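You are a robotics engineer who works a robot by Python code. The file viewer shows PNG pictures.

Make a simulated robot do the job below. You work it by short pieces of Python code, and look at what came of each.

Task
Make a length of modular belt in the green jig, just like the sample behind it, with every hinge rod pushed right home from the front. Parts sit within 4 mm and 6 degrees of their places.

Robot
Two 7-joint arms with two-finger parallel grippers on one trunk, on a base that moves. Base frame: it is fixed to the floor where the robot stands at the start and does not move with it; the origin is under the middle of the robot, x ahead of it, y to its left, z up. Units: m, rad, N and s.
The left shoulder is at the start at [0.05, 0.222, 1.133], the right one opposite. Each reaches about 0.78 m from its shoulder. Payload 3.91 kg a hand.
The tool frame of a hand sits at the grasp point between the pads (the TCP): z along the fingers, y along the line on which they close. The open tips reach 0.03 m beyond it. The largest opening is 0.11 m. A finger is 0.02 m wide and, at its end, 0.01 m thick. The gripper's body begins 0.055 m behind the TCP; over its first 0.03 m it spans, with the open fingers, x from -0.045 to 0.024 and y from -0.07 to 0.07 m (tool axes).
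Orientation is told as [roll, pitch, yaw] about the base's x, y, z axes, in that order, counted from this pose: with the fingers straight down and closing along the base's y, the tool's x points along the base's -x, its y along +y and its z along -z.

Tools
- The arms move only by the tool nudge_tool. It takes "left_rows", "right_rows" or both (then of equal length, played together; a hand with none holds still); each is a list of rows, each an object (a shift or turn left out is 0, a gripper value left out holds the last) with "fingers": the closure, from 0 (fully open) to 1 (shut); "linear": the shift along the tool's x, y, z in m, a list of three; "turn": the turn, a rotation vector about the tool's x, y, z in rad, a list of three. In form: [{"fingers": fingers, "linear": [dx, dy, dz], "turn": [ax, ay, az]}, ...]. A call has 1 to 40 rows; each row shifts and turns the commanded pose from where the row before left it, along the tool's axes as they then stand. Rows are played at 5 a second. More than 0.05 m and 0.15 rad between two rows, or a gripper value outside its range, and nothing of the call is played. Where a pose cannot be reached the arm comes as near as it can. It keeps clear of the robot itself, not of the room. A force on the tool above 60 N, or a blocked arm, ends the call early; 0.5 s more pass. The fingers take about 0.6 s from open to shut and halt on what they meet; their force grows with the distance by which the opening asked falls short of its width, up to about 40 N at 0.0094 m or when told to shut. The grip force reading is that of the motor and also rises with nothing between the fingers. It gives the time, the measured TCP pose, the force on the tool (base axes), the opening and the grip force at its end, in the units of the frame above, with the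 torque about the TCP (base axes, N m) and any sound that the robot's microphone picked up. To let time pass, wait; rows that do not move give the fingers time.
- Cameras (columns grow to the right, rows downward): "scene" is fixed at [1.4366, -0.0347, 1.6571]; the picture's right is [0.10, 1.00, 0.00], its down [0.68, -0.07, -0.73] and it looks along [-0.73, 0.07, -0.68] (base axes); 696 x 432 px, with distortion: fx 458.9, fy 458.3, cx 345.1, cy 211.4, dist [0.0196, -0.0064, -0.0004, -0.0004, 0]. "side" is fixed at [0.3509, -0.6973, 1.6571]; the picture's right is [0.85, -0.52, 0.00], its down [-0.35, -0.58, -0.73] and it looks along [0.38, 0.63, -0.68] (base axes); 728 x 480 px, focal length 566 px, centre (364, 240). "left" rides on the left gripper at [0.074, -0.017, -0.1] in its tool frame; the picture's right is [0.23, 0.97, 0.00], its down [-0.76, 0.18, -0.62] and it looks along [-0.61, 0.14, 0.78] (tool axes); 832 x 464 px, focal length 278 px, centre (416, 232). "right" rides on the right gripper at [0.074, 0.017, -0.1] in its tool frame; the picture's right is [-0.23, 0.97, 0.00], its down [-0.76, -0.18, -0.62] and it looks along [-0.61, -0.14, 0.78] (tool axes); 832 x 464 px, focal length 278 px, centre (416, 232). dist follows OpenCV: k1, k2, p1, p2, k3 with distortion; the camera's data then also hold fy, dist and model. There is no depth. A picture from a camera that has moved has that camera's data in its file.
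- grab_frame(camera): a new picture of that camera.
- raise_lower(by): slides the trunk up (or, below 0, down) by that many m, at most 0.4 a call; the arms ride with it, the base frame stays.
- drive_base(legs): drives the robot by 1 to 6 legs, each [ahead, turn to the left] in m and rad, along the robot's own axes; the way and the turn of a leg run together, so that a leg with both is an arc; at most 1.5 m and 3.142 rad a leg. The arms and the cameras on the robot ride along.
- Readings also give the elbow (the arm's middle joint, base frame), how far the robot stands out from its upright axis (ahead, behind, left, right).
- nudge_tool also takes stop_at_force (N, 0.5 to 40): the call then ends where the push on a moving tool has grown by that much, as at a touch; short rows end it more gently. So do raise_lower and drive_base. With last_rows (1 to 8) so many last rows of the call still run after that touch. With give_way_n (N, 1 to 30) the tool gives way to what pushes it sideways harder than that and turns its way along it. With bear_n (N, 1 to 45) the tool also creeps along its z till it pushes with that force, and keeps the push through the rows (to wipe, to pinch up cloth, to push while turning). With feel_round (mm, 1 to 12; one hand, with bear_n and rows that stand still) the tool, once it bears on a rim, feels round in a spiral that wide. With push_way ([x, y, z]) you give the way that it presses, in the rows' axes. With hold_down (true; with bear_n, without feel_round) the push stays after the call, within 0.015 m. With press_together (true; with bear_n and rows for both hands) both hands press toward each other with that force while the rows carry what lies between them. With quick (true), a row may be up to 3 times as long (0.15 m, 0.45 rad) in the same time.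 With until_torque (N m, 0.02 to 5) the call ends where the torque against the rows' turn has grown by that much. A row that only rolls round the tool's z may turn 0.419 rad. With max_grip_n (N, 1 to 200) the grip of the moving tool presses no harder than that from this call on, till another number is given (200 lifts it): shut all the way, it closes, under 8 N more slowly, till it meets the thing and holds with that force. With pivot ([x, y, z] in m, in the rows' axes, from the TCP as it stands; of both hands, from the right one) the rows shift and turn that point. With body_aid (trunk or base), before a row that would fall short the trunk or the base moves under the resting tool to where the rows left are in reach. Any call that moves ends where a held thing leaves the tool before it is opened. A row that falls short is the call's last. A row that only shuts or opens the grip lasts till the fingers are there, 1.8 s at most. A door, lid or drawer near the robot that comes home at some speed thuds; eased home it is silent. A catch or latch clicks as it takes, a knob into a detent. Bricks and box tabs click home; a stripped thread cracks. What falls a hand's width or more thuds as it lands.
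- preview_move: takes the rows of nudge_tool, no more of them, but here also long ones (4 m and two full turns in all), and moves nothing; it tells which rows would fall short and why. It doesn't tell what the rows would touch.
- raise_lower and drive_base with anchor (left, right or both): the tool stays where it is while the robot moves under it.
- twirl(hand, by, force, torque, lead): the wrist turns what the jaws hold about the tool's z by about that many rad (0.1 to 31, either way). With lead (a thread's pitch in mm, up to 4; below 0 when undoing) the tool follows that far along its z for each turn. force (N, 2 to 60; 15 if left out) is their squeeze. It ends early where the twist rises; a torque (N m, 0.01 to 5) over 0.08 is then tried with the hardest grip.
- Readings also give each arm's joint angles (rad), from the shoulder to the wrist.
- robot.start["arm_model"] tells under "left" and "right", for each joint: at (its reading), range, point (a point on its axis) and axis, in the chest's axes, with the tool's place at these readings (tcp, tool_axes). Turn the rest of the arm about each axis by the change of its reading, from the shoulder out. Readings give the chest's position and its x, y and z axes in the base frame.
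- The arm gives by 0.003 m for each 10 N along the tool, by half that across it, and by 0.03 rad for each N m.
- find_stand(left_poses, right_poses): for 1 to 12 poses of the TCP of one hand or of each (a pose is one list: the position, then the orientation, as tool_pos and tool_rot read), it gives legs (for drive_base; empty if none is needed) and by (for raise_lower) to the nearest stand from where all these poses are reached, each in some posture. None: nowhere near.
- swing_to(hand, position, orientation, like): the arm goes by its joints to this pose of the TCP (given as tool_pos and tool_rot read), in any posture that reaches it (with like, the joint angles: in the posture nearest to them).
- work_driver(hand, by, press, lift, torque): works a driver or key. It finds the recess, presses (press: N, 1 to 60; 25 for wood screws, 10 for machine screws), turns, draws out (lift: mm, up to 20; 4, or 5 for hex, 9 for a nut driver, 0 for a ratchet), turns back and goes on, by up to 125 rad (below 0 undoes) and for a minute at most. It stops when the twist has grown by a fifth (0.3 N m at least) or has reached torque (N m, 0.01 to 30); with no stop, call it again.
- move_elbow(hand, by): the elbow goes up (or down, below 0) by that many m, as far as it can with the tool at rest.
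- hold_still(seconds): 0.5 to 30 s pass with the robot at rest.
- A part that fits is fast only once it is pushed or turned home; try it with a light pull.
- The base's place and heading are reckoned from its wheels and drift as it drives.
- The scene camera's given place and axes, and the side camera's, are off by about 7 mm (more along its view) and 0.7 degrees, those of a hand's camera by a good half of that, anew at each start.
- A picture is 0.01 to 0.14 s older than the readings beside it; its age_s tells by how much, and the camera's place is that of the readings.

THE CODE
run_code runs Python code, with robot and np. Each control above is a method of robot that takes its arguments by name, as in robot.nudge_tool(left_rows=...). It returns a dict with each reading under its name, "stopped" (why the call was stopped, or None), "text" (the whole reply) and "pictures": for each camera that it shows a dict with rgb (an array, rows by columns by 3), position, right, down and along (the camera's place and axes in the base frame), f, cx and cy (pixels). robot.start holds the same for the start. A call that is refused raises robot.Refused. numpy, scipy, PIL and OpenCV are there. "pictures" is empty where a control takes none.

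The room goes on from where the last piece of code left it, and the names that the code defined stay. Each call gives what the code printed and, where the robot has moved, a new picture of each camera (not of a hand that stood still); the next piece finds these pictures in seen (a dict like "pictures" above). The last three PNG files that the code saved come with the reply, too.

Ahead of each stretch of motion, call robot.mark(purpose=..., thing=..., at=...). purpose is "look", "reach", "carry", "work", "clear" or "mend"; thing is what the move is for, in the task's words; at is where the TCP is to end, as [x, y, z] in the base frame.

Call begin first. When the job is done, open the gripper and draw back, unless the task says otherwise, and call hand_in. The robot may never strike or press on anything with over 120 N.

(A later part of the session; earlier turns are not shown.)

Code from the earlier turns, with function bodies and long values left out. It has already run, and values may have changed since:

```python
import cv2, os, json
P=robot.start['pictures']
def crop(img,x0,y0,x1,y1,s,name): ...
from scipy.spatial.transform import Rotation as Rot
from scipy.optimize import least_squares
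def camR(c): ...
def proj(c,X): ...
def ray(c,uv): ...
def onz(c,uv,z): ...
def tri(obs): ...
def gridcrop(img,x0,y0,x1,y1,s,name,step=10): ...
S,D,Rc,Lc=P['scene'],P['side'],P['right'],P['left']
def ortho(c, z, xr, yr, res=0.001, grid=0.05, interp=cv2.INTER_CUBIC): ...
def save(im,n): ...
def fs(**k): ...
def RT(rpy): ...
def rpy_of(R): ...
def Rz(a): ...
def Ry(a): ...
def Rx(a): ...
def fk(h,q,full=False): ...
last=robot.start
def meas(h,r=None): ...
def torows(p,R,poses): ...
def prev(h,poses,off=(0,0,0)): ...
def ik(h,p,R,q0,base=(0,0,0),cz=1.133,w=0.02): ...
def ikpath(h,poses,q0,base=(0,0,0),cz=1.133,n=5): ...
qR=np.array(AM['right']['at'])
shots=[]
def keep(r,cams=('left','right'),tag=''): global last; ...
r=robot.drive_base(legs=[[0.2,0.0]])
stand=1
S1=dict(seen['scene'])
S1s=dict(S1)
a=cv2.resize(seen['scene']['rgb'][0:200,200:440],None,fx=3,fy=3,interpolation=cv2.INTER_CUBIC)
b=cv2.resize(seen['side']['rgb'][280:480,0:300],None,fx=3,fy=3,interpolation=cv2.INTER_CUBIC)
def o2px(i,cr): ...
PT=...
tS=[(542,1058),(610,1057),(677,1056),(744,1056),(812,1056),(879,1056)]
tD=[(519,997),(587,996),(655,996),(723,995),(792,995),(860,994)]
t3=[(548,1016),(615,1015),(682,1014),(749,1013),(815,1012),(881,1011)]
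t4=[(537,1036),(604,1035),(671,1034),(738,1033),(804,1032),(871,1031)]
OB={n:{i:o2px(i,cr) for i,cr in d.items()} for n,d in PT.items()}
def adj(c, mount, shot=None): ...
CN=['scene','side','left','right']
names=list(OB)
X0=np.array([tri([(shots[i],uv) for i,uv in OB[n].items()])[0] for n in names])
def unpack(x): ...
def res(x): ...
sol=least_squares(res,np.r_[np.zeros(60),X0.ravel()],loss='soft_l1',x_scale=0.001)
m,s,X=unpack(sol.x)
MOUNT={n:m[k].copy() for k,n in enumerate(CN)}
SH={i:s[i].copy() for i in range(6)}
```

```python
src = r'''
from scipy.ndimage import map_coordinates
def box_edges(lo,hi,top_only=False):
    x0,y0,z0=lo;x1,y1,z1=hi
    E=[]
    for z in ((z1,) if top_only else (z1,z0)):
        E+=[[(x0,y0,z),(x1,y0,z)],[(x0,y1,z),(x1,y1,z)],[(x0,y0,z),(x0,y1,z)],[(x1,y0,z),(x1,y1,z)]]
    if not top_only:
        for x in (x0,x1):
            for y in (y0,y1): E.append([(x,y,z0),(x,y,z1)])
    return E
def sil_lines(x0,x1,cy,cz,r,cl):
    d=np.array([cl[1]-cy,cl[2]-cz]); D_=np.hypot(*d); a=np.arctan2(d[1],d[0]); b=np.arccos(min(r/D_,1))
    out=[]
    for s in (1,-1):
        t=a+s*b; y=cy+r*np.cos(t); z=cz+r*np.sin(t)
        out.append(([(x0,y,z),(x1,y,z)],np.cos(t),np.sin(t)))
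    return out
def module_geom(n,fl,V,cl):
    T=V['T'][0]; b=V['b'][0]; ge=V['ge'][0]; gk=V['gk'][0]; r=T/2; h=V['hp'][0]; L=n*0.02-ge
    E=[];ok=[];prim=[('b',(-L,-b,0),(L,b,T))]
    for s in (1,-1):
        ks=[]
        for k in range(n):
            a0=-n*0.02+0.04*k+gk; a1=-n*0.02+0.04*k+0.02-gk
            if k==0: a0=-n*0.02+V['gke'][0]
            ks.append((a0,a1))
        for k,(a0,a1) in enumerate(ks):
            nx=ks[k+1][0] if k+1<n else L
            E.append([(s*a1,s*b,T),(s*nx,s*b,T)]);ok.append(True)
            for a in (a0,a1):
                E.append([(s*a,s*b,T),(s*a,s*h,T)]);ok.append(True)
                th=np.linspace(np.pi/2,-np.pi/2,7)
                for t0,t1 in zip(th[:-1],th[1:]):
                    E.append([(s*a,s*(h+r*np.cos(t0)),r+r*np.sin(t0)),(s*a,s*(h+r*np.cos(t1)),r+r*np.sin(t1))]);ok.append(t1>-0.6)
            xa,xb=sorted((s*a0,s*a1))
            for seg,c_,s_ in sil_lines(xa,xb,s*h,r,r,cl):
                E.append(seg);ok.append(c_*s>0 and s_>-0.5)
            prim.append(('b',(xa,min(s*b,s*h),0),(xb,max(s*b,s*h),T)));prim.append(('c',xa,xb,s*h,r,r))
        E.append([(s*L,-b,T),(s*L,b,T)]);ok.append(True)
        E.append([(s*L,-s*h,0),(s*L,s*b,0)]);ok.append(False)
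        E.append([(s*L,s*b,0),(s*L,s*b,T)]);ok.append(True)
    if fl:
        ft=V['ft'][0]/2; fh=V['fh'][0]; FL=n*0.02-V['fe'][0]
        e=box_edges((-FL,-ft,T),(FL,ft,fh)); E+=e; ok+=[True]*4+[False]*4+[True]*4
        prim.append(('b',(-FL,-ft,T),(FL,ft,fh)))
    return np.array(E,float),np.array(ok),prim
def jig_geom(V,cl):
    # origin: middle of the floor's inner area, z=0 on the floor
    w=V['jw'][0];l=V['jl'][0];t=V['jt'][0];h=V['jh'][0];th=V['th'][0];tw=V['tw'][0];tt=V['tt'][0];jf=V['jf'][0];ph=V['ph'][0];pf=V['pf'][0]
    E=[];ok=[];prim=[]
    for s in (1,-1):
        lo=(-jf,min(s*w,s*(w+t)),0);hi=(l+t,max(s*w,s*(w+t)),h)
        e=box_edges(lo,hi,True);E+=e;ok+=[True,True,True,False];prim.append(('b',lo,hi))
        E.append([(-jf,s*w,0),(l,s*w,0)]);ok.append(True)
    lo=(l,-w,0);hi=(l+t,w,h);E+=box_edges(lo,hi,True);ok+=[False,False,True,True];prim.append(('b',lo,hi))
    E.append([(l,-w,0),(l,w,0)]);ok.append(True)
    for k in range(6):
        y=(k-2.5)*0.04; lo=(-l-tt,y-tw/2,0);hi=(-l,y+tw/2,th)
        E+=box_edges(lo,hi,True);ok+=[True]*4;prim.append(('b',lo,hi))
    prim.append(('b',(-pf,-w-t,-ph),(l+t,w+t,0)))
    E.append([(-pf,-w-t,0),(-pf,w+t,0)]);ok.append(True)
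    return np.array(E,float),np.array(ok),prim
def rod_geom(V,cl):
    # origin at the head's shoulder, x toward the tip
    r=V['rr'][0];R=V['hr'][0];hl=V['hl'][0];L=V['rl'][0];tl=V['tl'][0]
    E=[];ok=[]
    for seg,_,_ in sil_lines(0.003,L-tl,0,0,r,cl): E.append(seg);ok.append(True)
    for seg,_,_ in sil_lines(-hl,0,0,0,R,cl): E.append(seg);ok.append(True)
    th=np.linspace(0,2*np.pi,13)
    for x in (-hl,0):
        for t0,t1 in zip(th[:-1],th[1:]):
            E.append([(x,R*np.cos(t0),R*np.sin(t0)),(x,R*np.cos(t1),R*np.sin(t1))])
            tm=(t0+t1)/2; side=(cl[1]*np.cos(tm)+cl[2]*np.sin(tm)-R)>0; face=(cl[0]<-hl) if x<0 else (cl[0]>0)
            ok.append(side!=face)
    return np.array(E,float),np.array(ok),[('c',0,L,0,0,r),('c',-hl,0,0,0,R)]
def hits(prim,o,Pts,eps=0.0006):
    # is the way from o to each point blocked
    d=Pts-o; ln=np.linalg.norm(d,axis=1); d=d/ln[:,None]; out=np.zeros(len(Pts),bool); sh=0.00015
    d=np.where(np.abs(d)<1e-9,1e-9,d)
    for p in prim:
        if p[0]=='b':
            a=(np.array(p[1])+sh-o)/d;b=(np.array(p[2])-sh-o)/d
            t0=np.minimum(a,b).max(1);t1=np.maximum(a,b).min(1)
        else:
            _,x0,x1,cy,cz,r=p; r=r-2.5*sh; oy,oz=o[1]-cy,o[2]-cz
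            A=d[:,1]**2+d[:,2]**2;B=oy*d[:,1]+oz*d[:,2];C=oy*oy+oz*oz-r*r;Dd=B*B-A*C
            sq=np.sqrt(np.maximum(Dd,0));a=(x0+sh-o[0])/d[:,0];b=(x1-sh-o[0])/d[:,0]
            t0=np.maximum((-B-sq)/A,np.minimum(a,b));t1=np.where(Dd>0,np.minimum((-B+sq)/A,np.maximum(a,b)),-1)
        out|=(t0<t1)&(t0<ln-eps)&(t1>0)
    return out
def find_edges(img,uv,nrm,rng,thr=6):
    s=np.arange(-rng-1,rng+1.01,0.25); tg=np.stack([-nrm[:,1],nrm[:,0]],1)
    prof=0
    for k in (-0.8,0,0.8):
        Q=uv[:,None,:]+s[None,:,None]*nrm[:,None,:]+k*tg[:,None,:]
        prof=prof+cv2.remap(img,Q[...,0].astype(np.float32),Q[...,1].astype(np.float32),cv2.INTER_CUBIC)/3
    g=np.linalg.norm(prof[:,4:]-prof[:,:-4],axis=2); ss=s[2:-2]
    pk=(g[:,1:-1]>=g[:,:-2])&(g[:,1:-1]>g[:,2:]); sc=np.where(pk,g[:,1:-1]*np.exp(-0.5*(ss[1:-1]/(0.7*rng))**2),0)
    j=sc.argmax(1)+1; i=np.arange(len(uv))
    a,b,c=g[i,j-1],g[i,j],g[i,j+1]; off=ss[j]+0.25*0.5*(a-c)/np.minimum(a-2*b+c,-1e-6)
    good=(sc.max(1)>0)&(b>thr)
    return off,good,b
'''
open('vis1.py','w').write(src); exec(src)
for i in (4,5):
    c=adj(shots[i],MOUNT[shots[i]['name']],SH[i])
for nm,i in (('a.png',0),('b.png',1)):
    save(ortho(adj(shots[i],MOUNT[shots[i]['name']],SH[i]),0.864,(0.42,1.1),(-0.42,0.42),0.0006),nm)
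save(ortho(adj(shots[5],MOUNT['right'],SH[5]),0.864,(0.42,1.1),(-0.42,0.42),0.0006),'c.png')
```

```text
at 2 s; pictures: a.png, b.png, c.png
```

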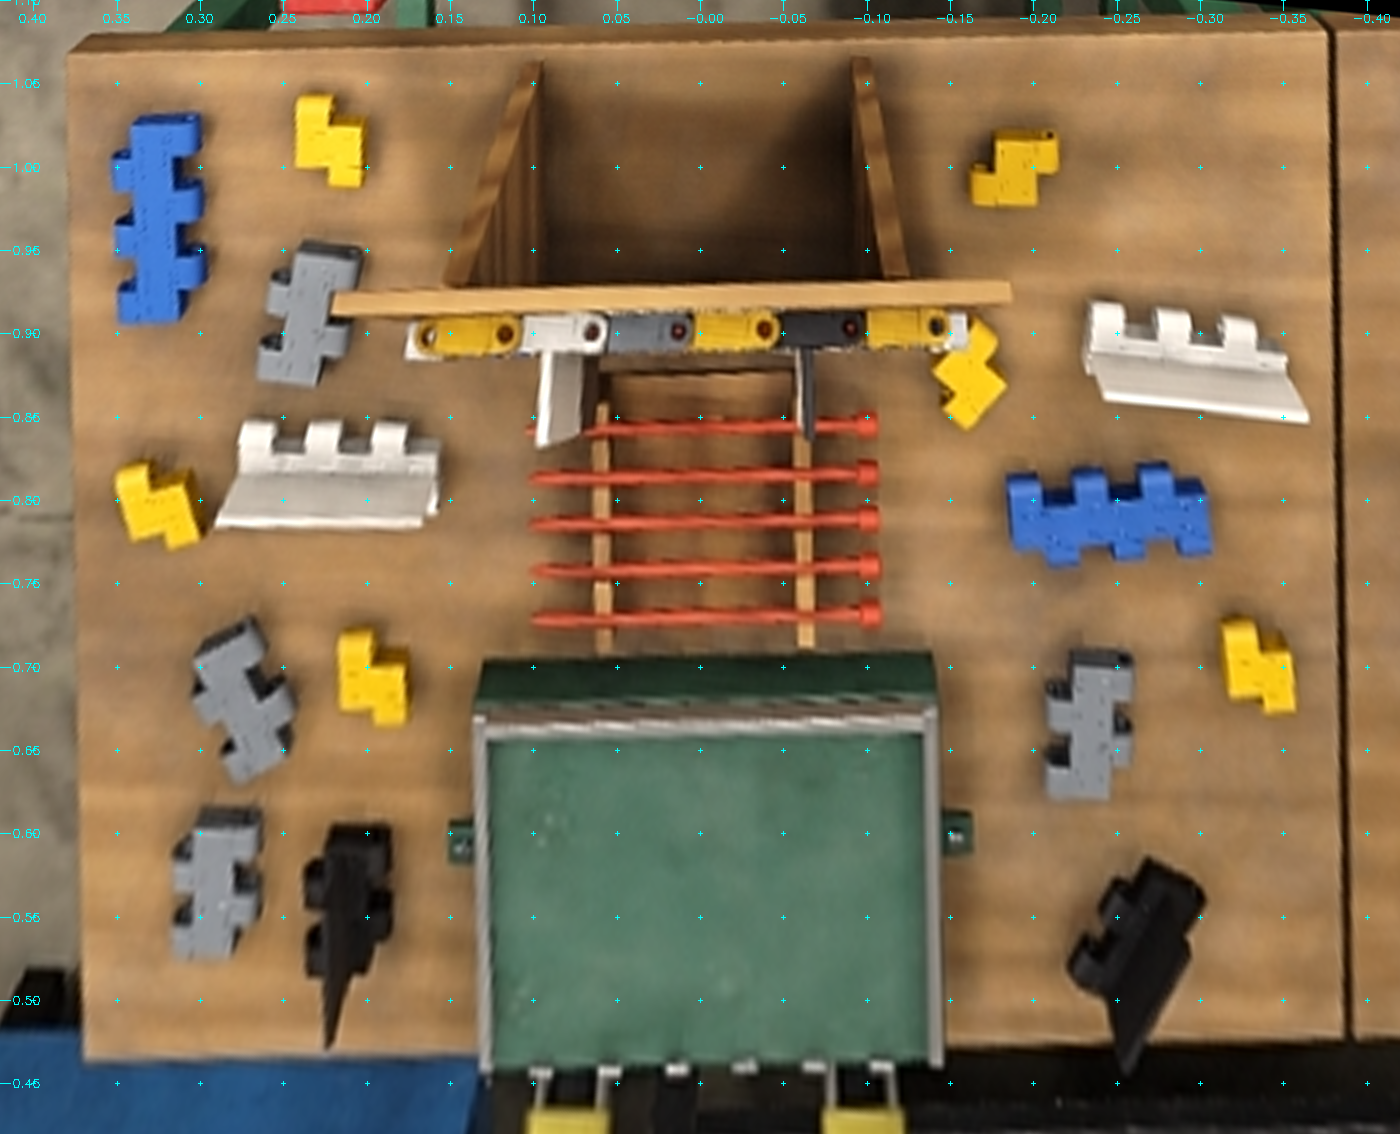

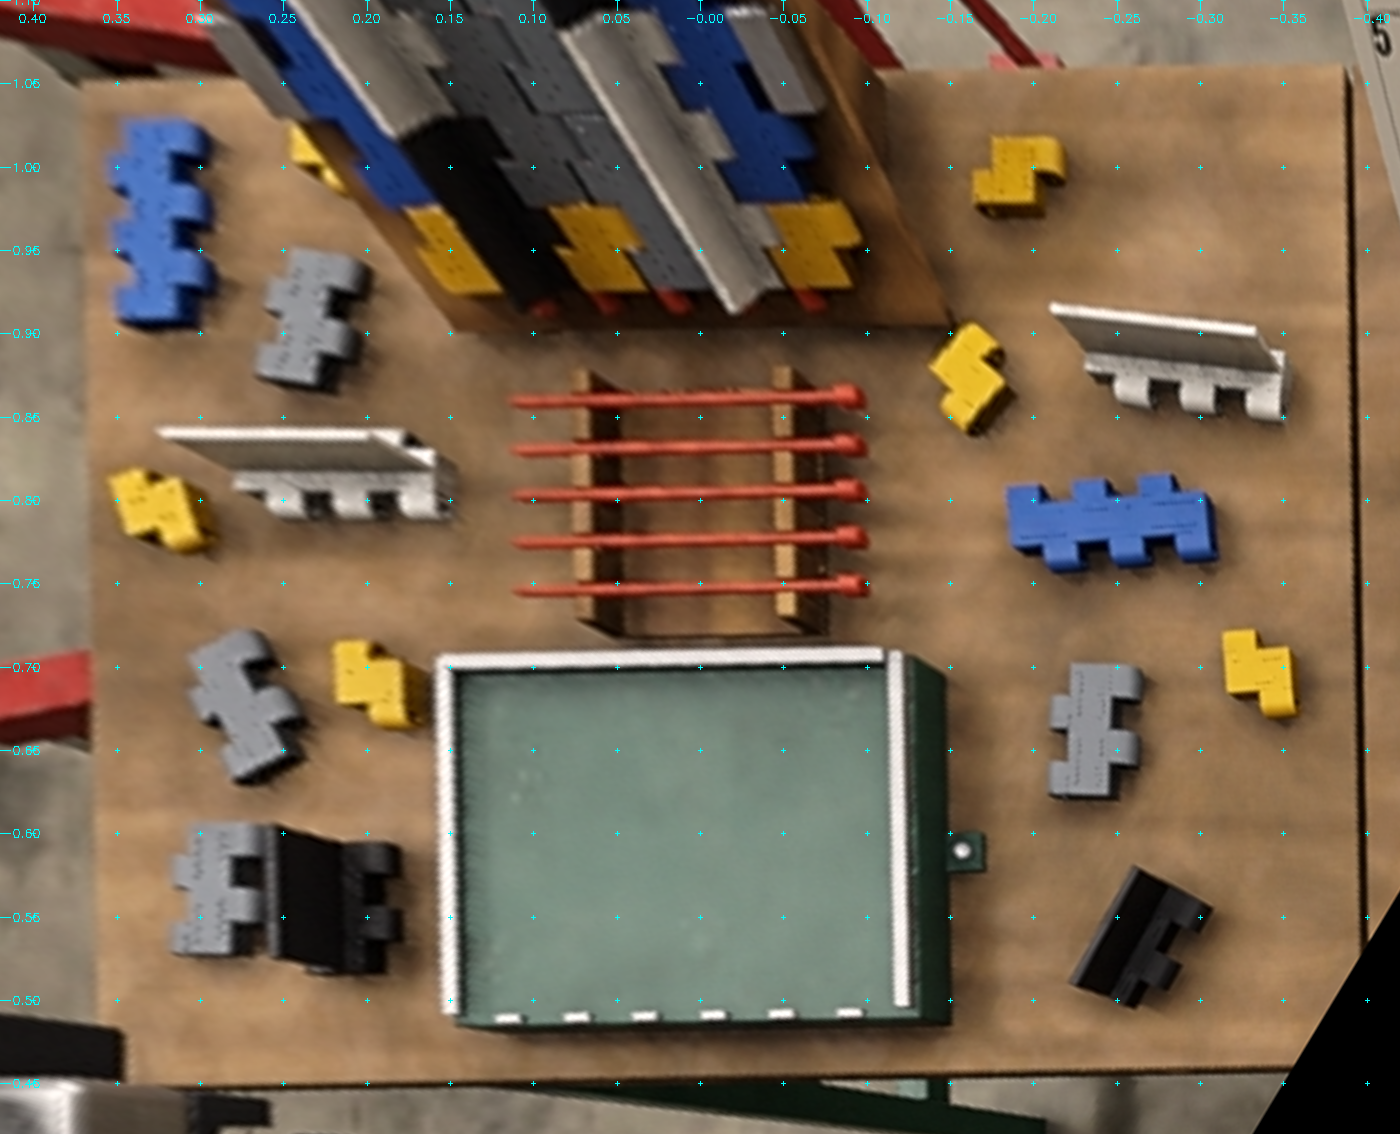

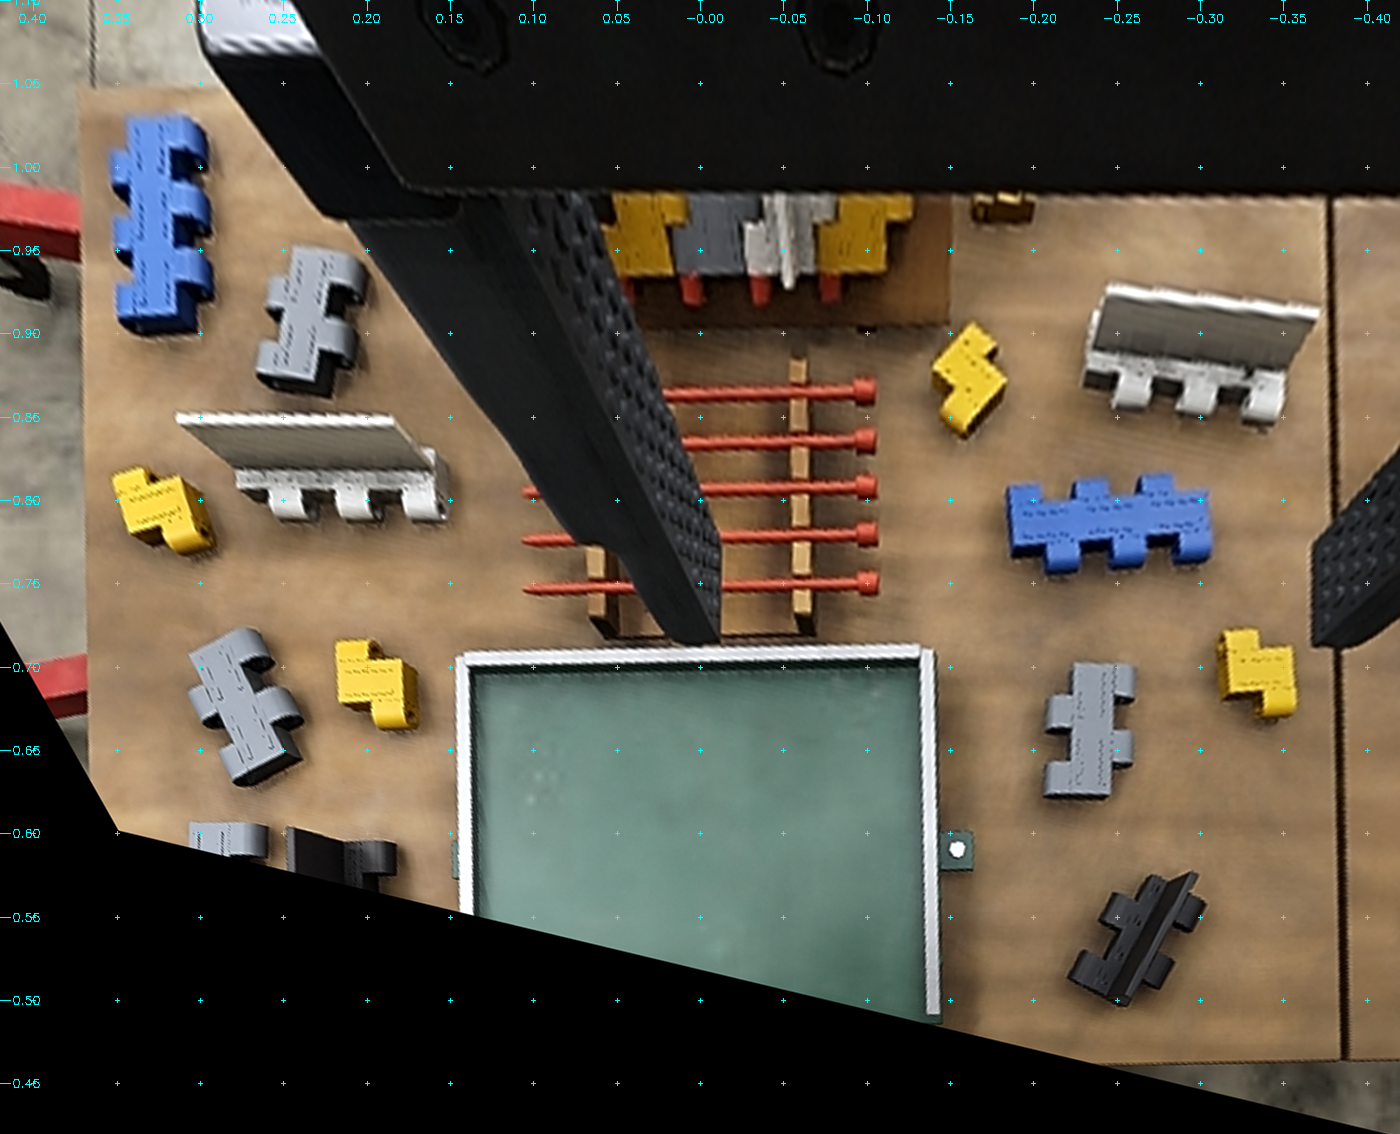

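```python
src2 = r'''
def rv(v): return cv2.Rodrigues(np.asarray(v,float))[0]
def setv(k,val,sig=None,mean=None):
    V[k]=np.atleast_1d(np.array(val,float)).copy()
    if sig is not None: PR[k]=(V[k].copy() if mean is None else np.array(mean,float),np.ones(len(V[k]))*np.array(sig,float))
def shot_tool(i):
    # corrected tool pose of the hand that took shot i (world = stand-corrected frame)
    g=shots[i]; p,R=g['tool']; s=V[f's{i}']; st=V[f"st{g['stand']}"]
    R=rv(s[:3])@R; p=p+s[3:]
    B=rv([0,0,st[2]]); c=np.array([0.55,0,0])
    return B@(p-c)+c+np.array([st[0],st[1],0]),B@R
def cam_of(i):
    g=shots[i]; m=V['m_'+g['name']]
    if g['name'] in('scene','side'): p=g['position'];R=camR(g).T
    else:
        tp,tR=shot_tool(i); cp,cR=HC[g['name']]; p=tp+tR@cp; R=tR@cR
    p=p+R@m[3:6]; R=R@rv(m[:3])
    c={k:g[k] for k in('f','cx','cy','fy','dist','rgb') if k in g}; c['position']=p; c['right'],c['down'],c['along']=R.T
    c['cx']=c['cx']+V['pp'][0]; c['cy']=c['cy']+V['pp'][1]
    return c
def jig_pose():
    j=V['jig']; return j[:3],rv([0,0,j[3]])
def obj_pose(o,i=None):
    fr=o['fr']
    if fr=='J': return jig_pose()
    if fr=='F': return shot_tool(i)
    v=V[o['key']]
    if fr=='table': return np.array([v[0],v[1],V['zt'][0]]),rv([0,0,v[2]])
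    if fr=='rack': return np.array([v[0],v[1],V['zr'][0]]),rv([0,0,v[2]])
    if fr=='jig':
        p,R=jig_pose(); return p+R@np.array([v[0],v[1],0]),R@rv([0,0,v[2]])
    if fr=='jig6':
        p,R=jig_pose(); return p+R@v[:3],R@rv(v[3:])
    if fr in('left','right'):
        p,R=shot_tool(i); return p+R@v[:3],R@o['R']@rv(v[3:])
def finger_geom(op):
    E=[];prim=[];w=V['fw'][0];zt=V['fz'][0]
    for s in(1,-1):
        y=s*(op/2+V['fo'][0])
        E+=[[(w,y,zt-0.03),(w,y,zt-0.003)],[(-w,y,zt-0.03),(-w,y,zt-0.003)],[(-w*.8,y,zt),(w*.8,y,zt)],[(w,y+s*0.001,zt),(w,y+s*0.005,zt)]]
        prim.append(('b',(-w,min(y,y+s*0.008),-0.055),(w,max(y,y+s*0.008),zt)))
    return np.array(E,float),np.array([False,True,True,True]*2),prim
def grip_occl(op):
    prim=[('b',(-0.046,-0.075,-0.095),(0.0255,0.075,-0.0525))]
    for s in(1,-1):
        for (t,z1,w) in((0.0125,0.031,0.0112),(0.018,0.012,0.0115),(0.021,-0.02,0.014)):
            a,b=s*(op/2-0.0008),s*(op/2+t); prim.append(('b',(-w,min(a,b),-0.056),(w,max(a,b),z1)))
    return prim
def geom(o,cl,i):
    k=o['kind']
    if k=='mod': return module_geom(o['n'],o['fl'],V,cl)
    if k=='jig': return jig_geom(V,cl)
    if k=='rod': return rod_geom(V,cl)
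    if k=='fing': return finger_geom(shots[i]['r'][shots[i]['name']+'_opening'])
DIMK={'mod':['T','b','ge','gk','gke','hp','ft','fh','fe'],'jig':['jw','jl','jt','jh','th','tw','tt','jf','ph','pf'],'rod':['rr','hr','hl','rl','tl'],'fing':['fw','fz','fo']}
def deps(o,i):
    g=shots[i]; d=['m_'+g['name'],'pp']
    if g['name'] in('left','right') and o['fr'] not in('F','left','right'): d+=[f's{i}',f"st{g['stand']}"]
    d+={'J':['jig'],'F':[],'table':['zt'],'rack':['zr'],'jig':['jig'],'jig6':['jig']}.get(o['fr'],[])
    if 'key' in o: d.append(o['key'])
    return d
def visible_objs(i):
    g=shots[i]; return [o for o in g['objs'] if not(o['fr'] in('left','right') and o['fr']!=g['name']) and not(o['fr']=='F' and g['name'] in('scene','side'))]
def samples(i,only=None,sp=2.5):
    g=shots[i]; c=cam_of(i); H,W=g['rgb'].shape[:2]; info=[]
    for o in visible_objs(i):
        p,R=obj_pose(o,i); cl=R.T@(c['position']-p); E,ok,prim=geom(o,cl,i); info.append((o,p,R,cl,E,ok,prim))
    out=[]
    for (o,p,R,cl,E,ok,prim) in info:
        if only is not None and o['name'] not in only: continue
        if o['name'] in g.get('skip',()): continue
        Ew=E@R.T+p; dep=(Ew-c['position'])@c['along']; ok=ok&(dep.min(1)>0.02)
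        if not ok.any(): continue
        uv=proj(c,Ew); ln=np.linalg.norm(uv[:,1]-uv[:,0],axis=1); ei=[];tt=[]
        for e in np.where(ok&(ln>1.2)&(ln<3000))[0]:
            n=max(1,int((ln[e]-2)/(sp if ln[e]<60 else 2*sp))); mg=min(0.5,1.5/ln[e])
            t=np.array([0.5]) if n==1 else np.linspace(mg,1-mg,n); ei+=[e]*n; tt+=list(t)
        if not ei: continue
        ei=np.array(ei);tt=np.array(tt); Pw=Ew[ei,0]*(1-tt[:,None])+Ew[ei,1]*tt[:,None]; q=proj(c,Pw)
        v=(q[:,0]>4)&(q[:,0]<W-5)&(q[:,1]>4)&(q[:,1]<H-5)
        if not v.any(): continue
        ei,tt,Pw,q=ei[v],tt[v],Pw[v],q[v]; v=np.ones(len(ei),bool)
        for (o2,p2,R2,cl2,_,_,prim2) in info:
            if o['fr']=='F' and o2['fr'] not in('F','left','right'): continue
            v&=~hits(prim2,cl2,(Pw-p2)@R2)
        if g['name'] in('left','right') and o['fr']!='F':
            tp,tR=shot_tool(i); v&=~hits(grip_occl(g['r'][g['name']+'_opening']),tR.T@(c['position']-tp),(Pw-tp)@tR)
        for poly in g.get('mask',[]):
            v&=np.array([cv2.pointPolygonTest(np.array(poly,np.float32),(float(a),float(b)),False)<0 for a,b in q],bool)
        if v.sum()<3: continue
        d=uv[ei,1]-uv[ei,0]; d/=np.linalg.norm(d,axis=1)[:,None]
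        out.append(dict(o=o,i=i,ei=ei[v],tt=tt[v],uv=q[v],nrm=np.stack([-d[:,1],d[:,0]],1)[v],cl=cl))
    return out
def predict(b,E=None):
    o,i=b['o'],b['i']
    if E is None: E=geom(o,b['cl'],i)[0]
    p,R=obj_pose(o,i); Pl=E[b['ei'],0]*(1-b['tt'][:,None])+E[b['ei'],1]*b['tt'][:,None]
    return ((proj(cam_of(i),Pl@R.T+p)-b['meas'])*b['nrm']).sum(1)
def fit(idx,free,rngs=(4,3,2,1.5,1.5),only=None,verbose=True,sig=0.6):
    free=[k for k in free]; off={};n=0
    for k in free: off[k]=n;n+=len(V[k])
    for rng in rngs:
        H=np.zeros((n,n));gr=np.zeros(n);allr=[];per={}
        for i in idx:
            img=shots[i].get('f32')
            if img is None: img=shots[i]['f32']=cv2.GaussianBlur(shots[i]['rgb'].astype(np.float32),(0,0),0.5)
            for b in samples(i,only):
                of,good,st=find_edges(img,b['uv'],b['nrm'],rng)
                if good.sum()<3: continue
                b['meas']=(b['uv']+of[:,None]*b['nrm'])[good]
                for k in('ei','tt','nrm'): b[k]=b[k][good]
                E=geom(b['o'],b['cl'],i)[0]; r0=predict(b,E); cols=[];J=[]
                for k in deps(b['o'],i)+DIMK[b['o']['kind']]:
                    if k not in off: continue
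                    for j in range(len(V[k])):
                        V[k][j]+=1e-5; J.append((predict(b,None if k in DIMK[b['o']['kind']] else E)-r0)/1e-5); V[k][j]-=1e-5; cols.append(off[k]+j)
                allr+=list(r0); per[(i,b['o']['name'])]=(len(r0),np.median(np.abs(r0)))
                if not cols: continue
                J=np.array(J).T; w=np.minimum(st[good]/30,1)/(1+(r0/(0.3*rng))**2)/sig**2/3
                H[np.ix_(cols,cols)]+=J.T@(J*w[:,None]); gr[cols]+=J.T@(w*r0)
        for k in free:
            s=slice(off[k],off[k]+len(V[k]))
            if k in PR: mu,sg=PR[k]
            else: mu,sg=V[k],np.ones(len(V[k]))*0.05
            H[s,s]+=np.diag(1/sg**2); gr[s]+=(V[k]-mu)/sg**2
        C=np.linalg.inv(H); dx=-C@gr
        for k in free: V[k]+=dx[off[k]:off[k]+len(V[k])]*1.2
    if verbose: print('n',len(allr),'median |r| %.2f px'%np.median(np.abs(allr)))
    fit.sd={k:np.sqrt(np.diag(C))[off[k]:off[k]+len(V[k])] for k in free}; fit.per=per
def show(ks,sc=1000):
    for k in ks: print(k,np.round(V[k]*sc,2),'+-',np.round(fit.sd[k]*sc,2) if k in fit.sd else '')
def overlay(i,box=None,s=3,name='a.png',only=None,gamma=1.0,both=False):
    g=shots[i];H,W=g['rgb'].shape[:2]; x0,y0,x1,y1=box or(0,0,W,H)
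    x0,y0,x1,y1=max(0,int(x0)),max(0,int(y0)),min(W,int(x1)),min(H,int(y1))
    im=cv2.resize(g['rgb'][y0:y1,x0:x1],None,fx=s,fy=s,interpolation=cv2.INTER_CUBIC)
    im=(255*(im/255.)**gamma).astype(np.uint8); raw=im.copy()
    for b in samples(i,only,sp=1.5):
        for q in b['uv']:
            cv2.circle(im,(int(round(((q[0]-x0+.5)*s-.5)*16)),int(round(((q[1]-y0+.5)*s-.5)*16))),12,(255,0,255),-1,cv2.LINE_AA,4)
    if both: im=np.hstack([raw,im]) if im.shape[1]<1.3*im.shape[0] else np.vstack([raw,im])
    if name: save(im,name)
    return im
'''
open('vis2.py','w').write(src2); exec(src2)
print(last['left_tool_pos'],last['left_tool_rot'],last['left_joint angles'],last['left_opening'])
HC={}
for h in('left','right'):
    L=[]
    for g in shots:
        if g['name']==h:
            p,R=meas(h,g['r']); L.append((R.T@(g['position']-p),R.T@camR(g).T)); print(h,L[-1][0],L[-1][1].ravel())
    Rm=Rot.from_matrix([a[1] for a in L]).mean().as_matrix(); HC[h]=(np.mean([a[0] for a in L],0),Rm)
```

```text
[0.4996, 0.1617, 1.1847] [-0.002, 0.0, -0.002] [2.197, 0.796, -1.401, 1.988, 2.258, -1.911, 1.358] 0.1102
left [ 0.0734 -0.0168 -0.1007] [ 0.2269 -0.7608 -0.6081  0.9739  0.1758  0.1434 -0.0022 -0.6248  0.7808]
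left [ 0.0739 -0.0169 -0.1004] [ 0.2271 -0.7621 -0.6062  0.9738  0.1769  0.1425 -0.0013 -0.6228  0.7824]
right [ 0.0729  0.0164 -0.0994] [-0.2275 -0.7634 -0.6045  0.9738 -0.1786 -0.1408 -0.0005 -0.6207  0.7841]
right [ 0.0739  0.0169 -0.1017] [-0.2286 -0.7615 -0.6065  0.9736 -0.1779 -0.1435  0.0013 -0.6234  0.782 ]
at 2 s; pictures: none, as the robot has not moved
```

```python
for h,s in(('left',1),('right',-1)):
    a=np.radians(13.17);t=np.radians(38.53)
    right=np.array([s*np.sin(a),np.cos(a),0]); hd=np.array([-np.cos(a),s*np.sin(a),0])
    along=hd*np.sin(t)+np.array([0,0,np.cos(t)]); down=np.cross(along,right)
    HC[h]=(np.array([0.0738,-s*0.017,-0.1003]),np.array([right,down,along]).T)
V={};PR={}
def tool_from(g):
    h=g['name']; p1,R1=meas(h,g['r']); cp,cR=HC[h]; R2=camR(g).T@cR.T
    R=Rot.from_matrix([R1,R2]).mean().as_matrix(); p2=g['position']-R@cp
    return (p1+p2)/2,R
for n in CN:
    f=1 if n in('scene','side') else 0.6
    setv('m_'+n,MOUNT[n],[0.008*f]*3+[0.005*f]*3,mean=np.zeros(6))
setv('pp',[-0.5,-0.5],0.3)
for i,g in enumerate(shots):
    if g['name'] in('left','right'):
        g['tool']=tool_from(g); setv(f's{i}',np.zeros(6),[0.0015]*3+[0.0007]*3)
setv('st0',[0,0,0],[0.002,0.002,0.003]);setv('st1',[0,0,0],1e-6)
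for k,v,s in(('T',0.014,0.002),('b',0.012,0.002),('ge',0.0005,0.001),('gk',0.001,0.001),('gke',0.001,0.001),('hp',0.02,0.0001),('ft',0.005,0.002),('fh',0.05,0.01),('fe',0.001,0.002),
 ('jw',0.128,0.003),('jl',0.101,0.003),('jt',0.008,0.002),('jh',0.01,0.004),('th',0.005,0.003),('tw',0.013,0.003),('tt',0.004,0.002),('jf',0.1,0.004),('ph',0.03,0.005),('pf',0.107,0.004),
 ('rr',0.003,0.001),('hr',0.0065,0.002),('hl',0.012,0.003),('rl',0.195,0.005),('tl',0.012,0.002),('fw',0.01,0.0003),('fz',0.03,0.0003),('fo',0,0.0003),('zt',0.851,0.005),('zr',0.877,0.005)): setv(k,v,s)
setv('jig',[0.5895,-0.006,0.882,0.017],[0.01,0.01,0.01,0.05])
OBJ={}
def addmod(name,n,fl,x,y,deg):
    OBJ[name]=dict(name=name,kind='mod',n=n,fl=fl,fr='table',key=name+'_0'); setv(name+'_0',[x,y,np.radians(deg)],[0.01,0.01,0.2])
addmod('yL1',1,0,0.691,0.196,92);addmod('yL2',1,0,0.796,0.3237,106);addmod('yL3',1,0,1.013,0.2225,88)
addmod('yR1',1,0,0.698,-0.3355,92);addmod('yR2',1,0,0.8743,-0.1614,50);addmod('yR3',1,0,0.9969,-0.1891,0)
addmod('gL1',2,0,0.568,0.2892,-1);addmod('gL2',2,0,0.6779,0.2742,25);addmod('gL3',2,0,0.9107,0.2339,-9);addmod('gR',2,0,0.6643,-0.2341,-1)
addmod('bL',3,0,0.968,0.3233,-2.5);addmod('bR',3,0,0.7884,-0.246,95)
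addmod('wL',3,1,0.8185,0.219,90);addmod('wR',3,1,0.882,-0.291,84)
addmod('kL',2,1,0.558,0.212,0);addmod('kR',2,1,0.539,-0.262,-29)
for k in range(5):
    OBJ[f'r{k}']=dict(name=f'r{k}',kind='rod',fr='rack',key=f'r{k}_0'); setv(f'r{k}_0',[0.742+0.028*k,-0.0955+0.0005*k,np.radians(91)],[0.005,0.005,0.03])
OBJ['jig']=dict(name='jig',kind='jig',fr='J'); OBJ['fing']=dict(name='fing',kind='fing',fr='F')
for g in shots: g['objs']=[dict(o) for o in OBJ.values()]
shots[1]['skip']=['yL3']; shots[0]['mask']=[[(240,305),(450,300),(450,325),(240,340)]]
import time
t=time.time()
poses=[o['key'] for o in OBJ.values() if 'key' in o]
nof=[n for n in OBJ if n!='fing']
fit(range(6),poses+['jig','zt','zr','fh','st0'],rngs=(4,3,2),only=nof)
fit(range(6),poses+['jig','zt','zr','st0']+['m_'+n for n in CN]+[f's{i}' for i in range(2,6)]+DIMK['mod']+DIMK['jig']+DIMK['rod'],rngs=(2,2,1.5,1.5),only=nof)
print(time.time()-t)
show(['jig','zt','zr','st0']+['m_'+n for n in CN]+DIMK['mod']+DIMK['jig']+DIMK['rod'])
overlay(5,(280,0,780,290),3,'a.png'); overlay(4,(30,0,560,290),3,'b.png')
a=overlay(5,(220,140,680,340),3,None,gamma=0.45,only=['fing']);b=overlay(4,(170,120,630,320),3,None,gamma=0.45,only=['fing']); save(np.vstack([a,b]),'c.png')
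```

```text
n 5343 median |r| 0.45 px
n 5407 median |r| 0.15 px
25.03910493850708
jig [589.34  -5.43 878.95  17.87] +- [1.27 1.28 1.8  2.39]
zt [849.88] +- [1.84]
zr [874.28] +- [1.79]
st0 [-2.27 -0.23 -0.03] +- [0.84 0.86 1.46]
m_scene [-5.41 -0.24 -5.96 -0.53  0.87 -4.43] +- [1.49 2.27 1.77 2.68 2.09 2.14]
m_side [ -8.7  -10.64   0.54  -2.41   3.93   4.04] +- [1.11 1.93 1.75 2.3  1.91 2.14]
m_left [-2.61 -4.21 -4.74 -4.23  1.8   0.78] +- [1.81 1.95 2.07 1.53 1.65 1.63]
m_right [-2.66 -5.21 -2.03  2.28 -3.78 -5.98] +- [1.55 1.83 2.05 1.44 1.56 1.57]
T [13.35] +- [0.27]
b [12.33] +- [0.09]
ge [0.65] +- [0.12]
gk [0.23] +- [0.08]
gke [0.39] +- [0.14]
hp [19.98] +- [0.09]
ft [4.62] +- [0.17]
fh [48.24] +- [0.34]
fe [1.07] +- [0.19]
jw [128.16] +- [0.26]
jl [101.87] +- [0.24]
jt [7.62] +- [0.14]
jh [6.85] +- [0.34]
th [5.16] +- [0.53]
tw [13.46] +- [0.51]
tt [4.58] +- [0.27]
jf [101.25] +- [0.48]
ph [30.] +- [5.]
pf [106.53] +- [0.29]
rr [1.83] +- [0.1]
hr [5.23] +- [0.53]
hl [11.36] +- [0.66]
rl [194.99] +- [5.]
tl [12.] +- [2.]
at 2 s; pictures: a.png, b.png, c.png
```

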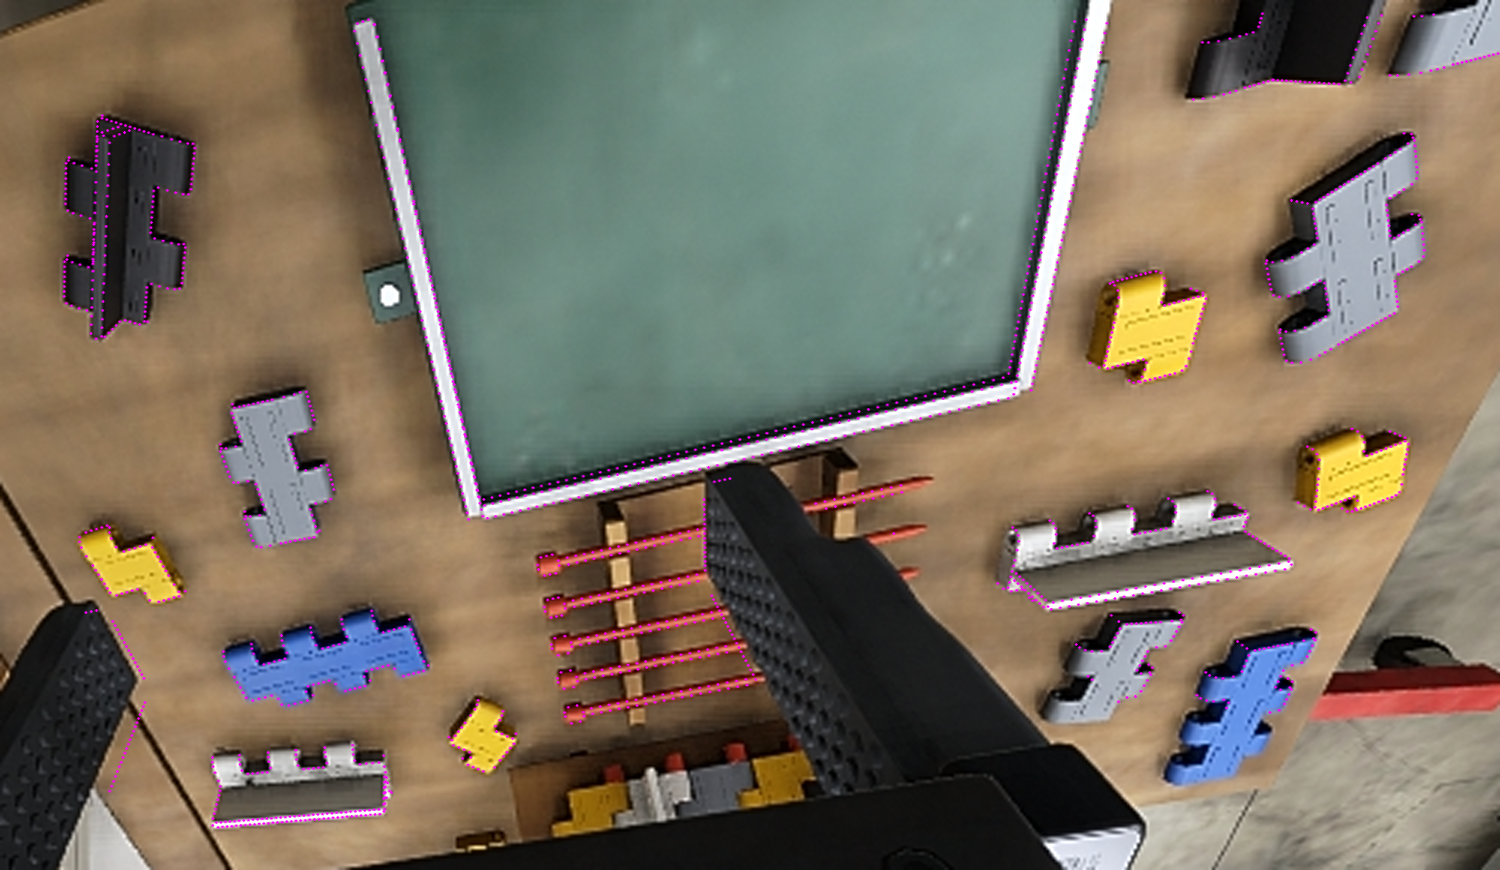

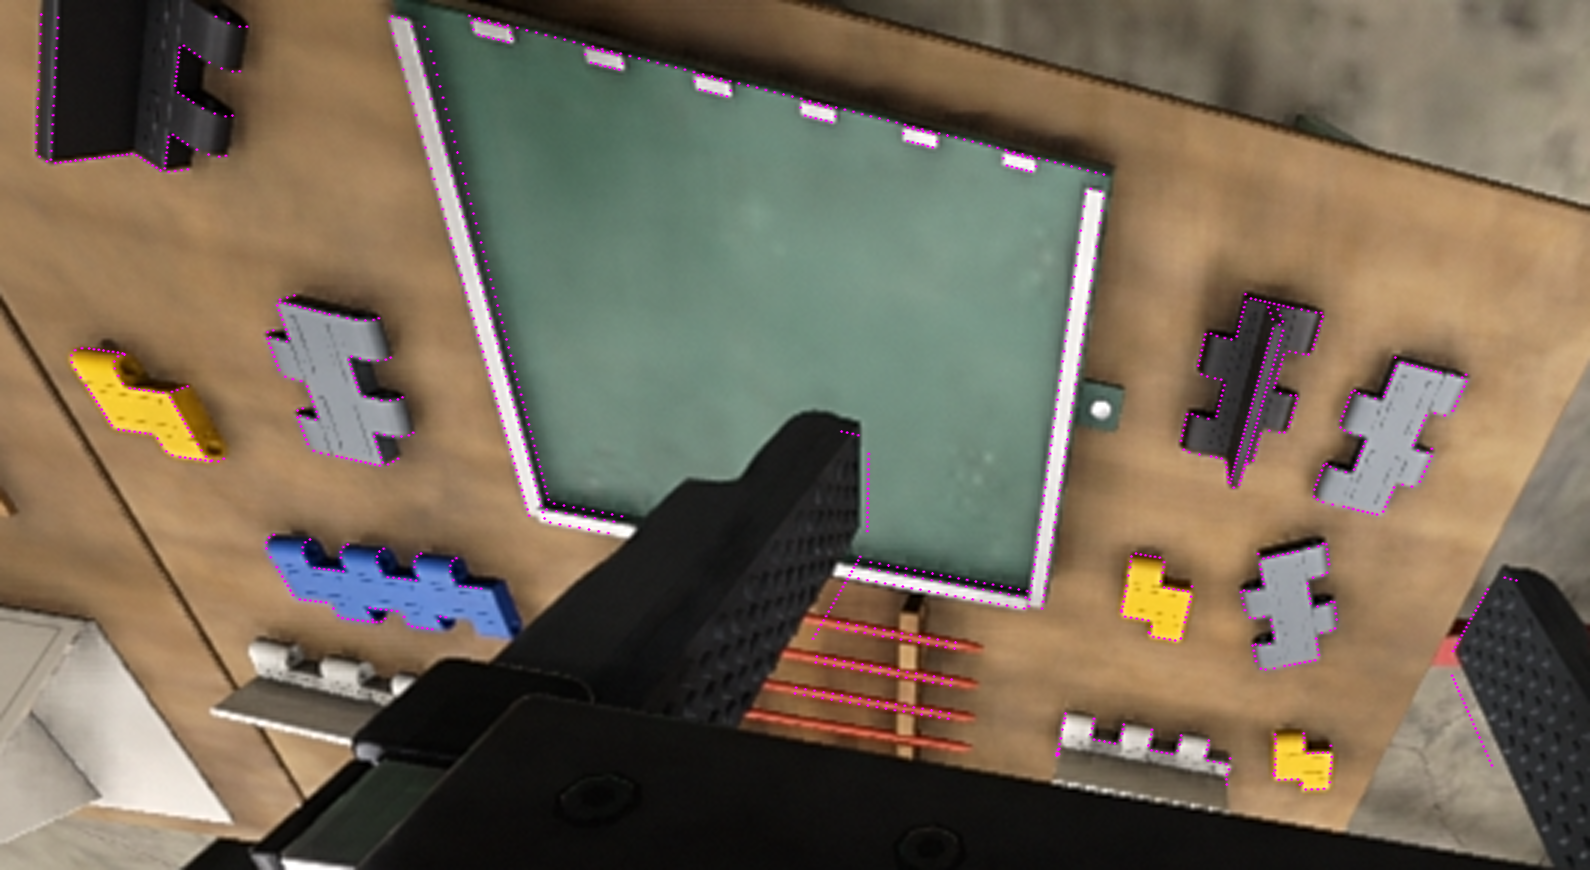

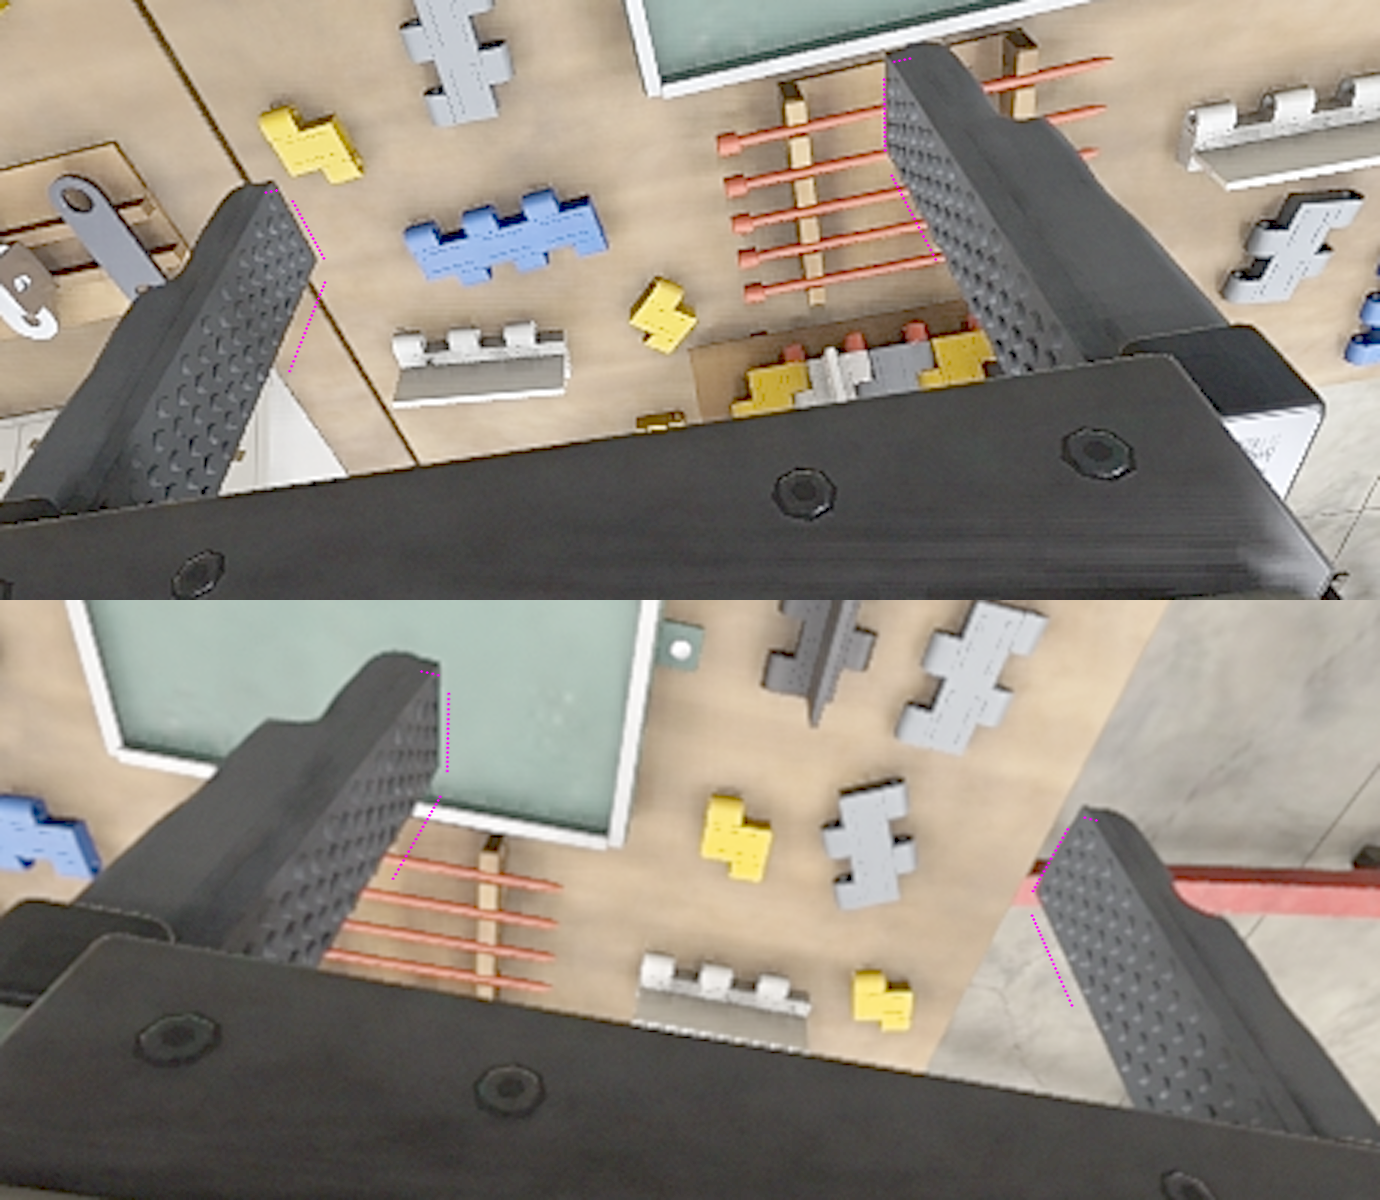

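```python
for k in poses: print(k,np.round(V[k][:2],4),round(np.degrees(V[k][2]),1),end='; ')
print()
cS,cD=cam_of(0),cam_of(1)
def z2(x0,y0,s,u,v): return (x0+(u+.5)/s-.5,y0+(v+.5)/s-.5)
print('board top L',tri([(cS,z2(140,160,3,913,458)),(cD,z2(370,70,5,390,52))]))
print('board top R',tri([(cS,z2(140,160,3,308,513)),(cD,z2(370,70,5,912,388))]))
print('board bot L',onz(cD,z2(370,70,5,76,583),0.856),'R',onz(cD,z2(370,70,5,503,985),0.856))
print('white flight top',tri([(cS,z2(140,160,3,717,378)),(cD,z2(370,70,5,397,205))]))
print('sign top',tri([(cS,(113,318)),(cD,(693,246))]),onz(cD,(568,401),0.852))
def ony(c,uv,y):
    d=ray(c,uv); return c['position']+d*(y-c['position'][1])/d[1]
for nm,uv,y in (('left knee front',z2(0,280,3,1352-720,410),0.075),('left knee top',z2(0,280,3,1300-720,378),0.075),('pelvis corner',z2(0,280,3,1005-720,440),-0.11),('pelvis corner',z2(0,280,3,1005-720,440),-0.13),('cover top',z2(0,280,3,1130-720,535),-0.09),('cover low',z2(0,280,3,1268-720,560),-0.09),('chest front',(86,232),0.0)):
    print(nm,ony(cD,uv,y))
cS1=dict(cS);cS1['position']=cS['position']-np.array([0.2,0,0])
print('pelvis',tri([(cS,z2(220,0,5,480,520)),(cS1,z2(200,0,3,355,409))]))
print('legs',onz(cam_of(3),(548,35),0),onz(cam_of(3),(372,86),0),onz(cam_of(2),(450,98),0),onz(cD,(241,410),0))
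qg,e,er,el=ik('right',[0.80,-0.27,1.03],RT([0,0,1.2]),[1.56,0.65,-1.71,1.22,1.6,-1.44,-0.7],base=(0.37,0,0))
print(qg,e,er,el)
for t in np.linspace(0,1,11):
    a,b,pts=fk('right',qR+(qg-qR)*t,True); print(round(t,1),a+[0.37,0,1.133],b[:,2],pts[3]+[0.37,0,1.133])
```

```text
yL1_0 [0.6904 0.1976] 92.3; yL2_0 [0.7959 0.3267] 106.3; yL3_0 [1.0153 0.2237] 89.6; yR1_0 [ 0.6977 -0.3372] 94.4; yR2_0 [ 0.8759 -0.1622] 47.8; yR3_0 [ 0.9996 -0.19  ] 0.2; gL1_0 [0.566  0.2935] -0.5; gL2_0 [0.6768 0.2771] 27.1; gL3_0 [0.9111 0.237 ] -8.7; gR_0 [ 0.662  -0.2356] -1.8; bL_0 [0.9691 0.3282] 2.4; bR_0 [ 0.7891 -0.2469] 94.6; wL_0 [0.818  0.2181] 89.5; wR_0 [ 0.8843 -0.293 ] 83.6; kL_0 [0.5547 0.214 ] 1.5; kR_0 [ 0.5345 -0.2643] -28.8; r0_0 [ 0.7432 -0.0959] 90.9; r1_0 [ 0.7721 -0.096 ] 90.9; r2_0 [ 0.8    -0.0954] 90.9; r3_0 [ 0.8267 -0.095 ] 90.7; r4_0 [ 0.8559 -0.094 ] 90.9; 
board top L (array([1.0585, 0.1516, 1.0782]), [array([-0.2,  0.2]), array([-0.2, -0.1])])
board top R (array([ 1.0635, -0.1458,  1.0798]), [array([ 0.1, -0. ]), array([0.1, 0. ])])
board bot L [0.9093 0.1542 0.856 ] R [ 0.9146 -0.1454  0.856 ]
white flight top (array([0.9949, 0.0624, 1.0704]), [array([-0.3,  0.4]), array([-0.3, -0.3])])
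sign top (array([ 1.0352, -0.3893,  1.0706]), [array([-38.2,  12.8]), array([-38.1,  -9. ])]) [ 0.8633 -0.4531  0.852 ]
left knee front [0.3835 0.075  0.4436]
left knee top [0.3573 0.075  0.5144]
pelvis corner [ 0.2145 -0.11    0.8524]
pelvis corner [ 0.2191 -0.13    0.8797]
cover top [ 0.2367 -0.09    0.6876]
cover low [ 0.2966 -0.09    0.5877]
chest front [0.3134 0.     1.1223]
pelvis (array([ 0.0157, -0.0018,  0.838 ]), [array([-0.3,  0. ]), array([ 0.3, -0. ])])
legs [0.4855 0.3433 0.    ] [ 0.4984 -0.3611  0.    ] [0.485  0.3444 0.    ] [ 0.4887  0.328  -0.    ]
[ 1.8219  1.0085 -1.6039  1.8119  1.7447 -1.7126 -0.3866] 1.789455018845689e-05 6.172381991735706e-05 [ 0.5902 -0.4634  1.176 ]
0.0 [ 0.7483 -0.1409  1.1833] [ 0.0005 -0.0001 -1.    ] [ 0.649  -0.3786  1.2429]
0.1 [ 0.7255 -0.0744  1.1899] [-0.1698  0.4134 -0.8946] [ 0.6454 -0.3883  1.2359]
0.2 [ 0.7136 -0.0224  1.2324] [-0.2778  0.7526 -0.597 ] [ 0.6413 -0.3978  1.2288]
0.3 [0.7316 0.0032 1.2931] [-0.2239  0.9536 -0.2014] [ 0.6366 -0.407   1.2218]
0.4 [ 0.7842 -0.0029  1.3438] [0.0166 0.9894 0.1442] [ 0.6315 -0.416   1.2149]
0.5 [ 0.8582 -0.0372  1.3582] [0.3753 0.8768 0.3006] [ 0.6258 -0.4247  1.208 ]
0.6 [ 0.9277 -0.0899  1.3234] [0.7159 0.6689 0.2   ] [ 0.6196 -0.433   1.2013]
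0.7 [ 0.9649 -0.1475  1.2464] [ 0.8922  0.4351 -0.1211] [ 0.613  -0.4411  1.1947]
0.8 [ 0.9524 -0.1989  1.1516] [ 0.8123  0.2346 -0.534 ] [ 0.6058 -0.4489  1.1883]
0.9 [ 0.891  -0.2388  1.071 ] [ 0.4809  0.0943 -0.8717] [ 0.5982 -0.4563  1.182 ]
1.0 [ 0.8  -0.27  1.03] [-0.0001  0.     -1.    ] [ 0.5902 -0.4634  1.176 ]
at 2 s; pictures: none, as the robot has not moved
```

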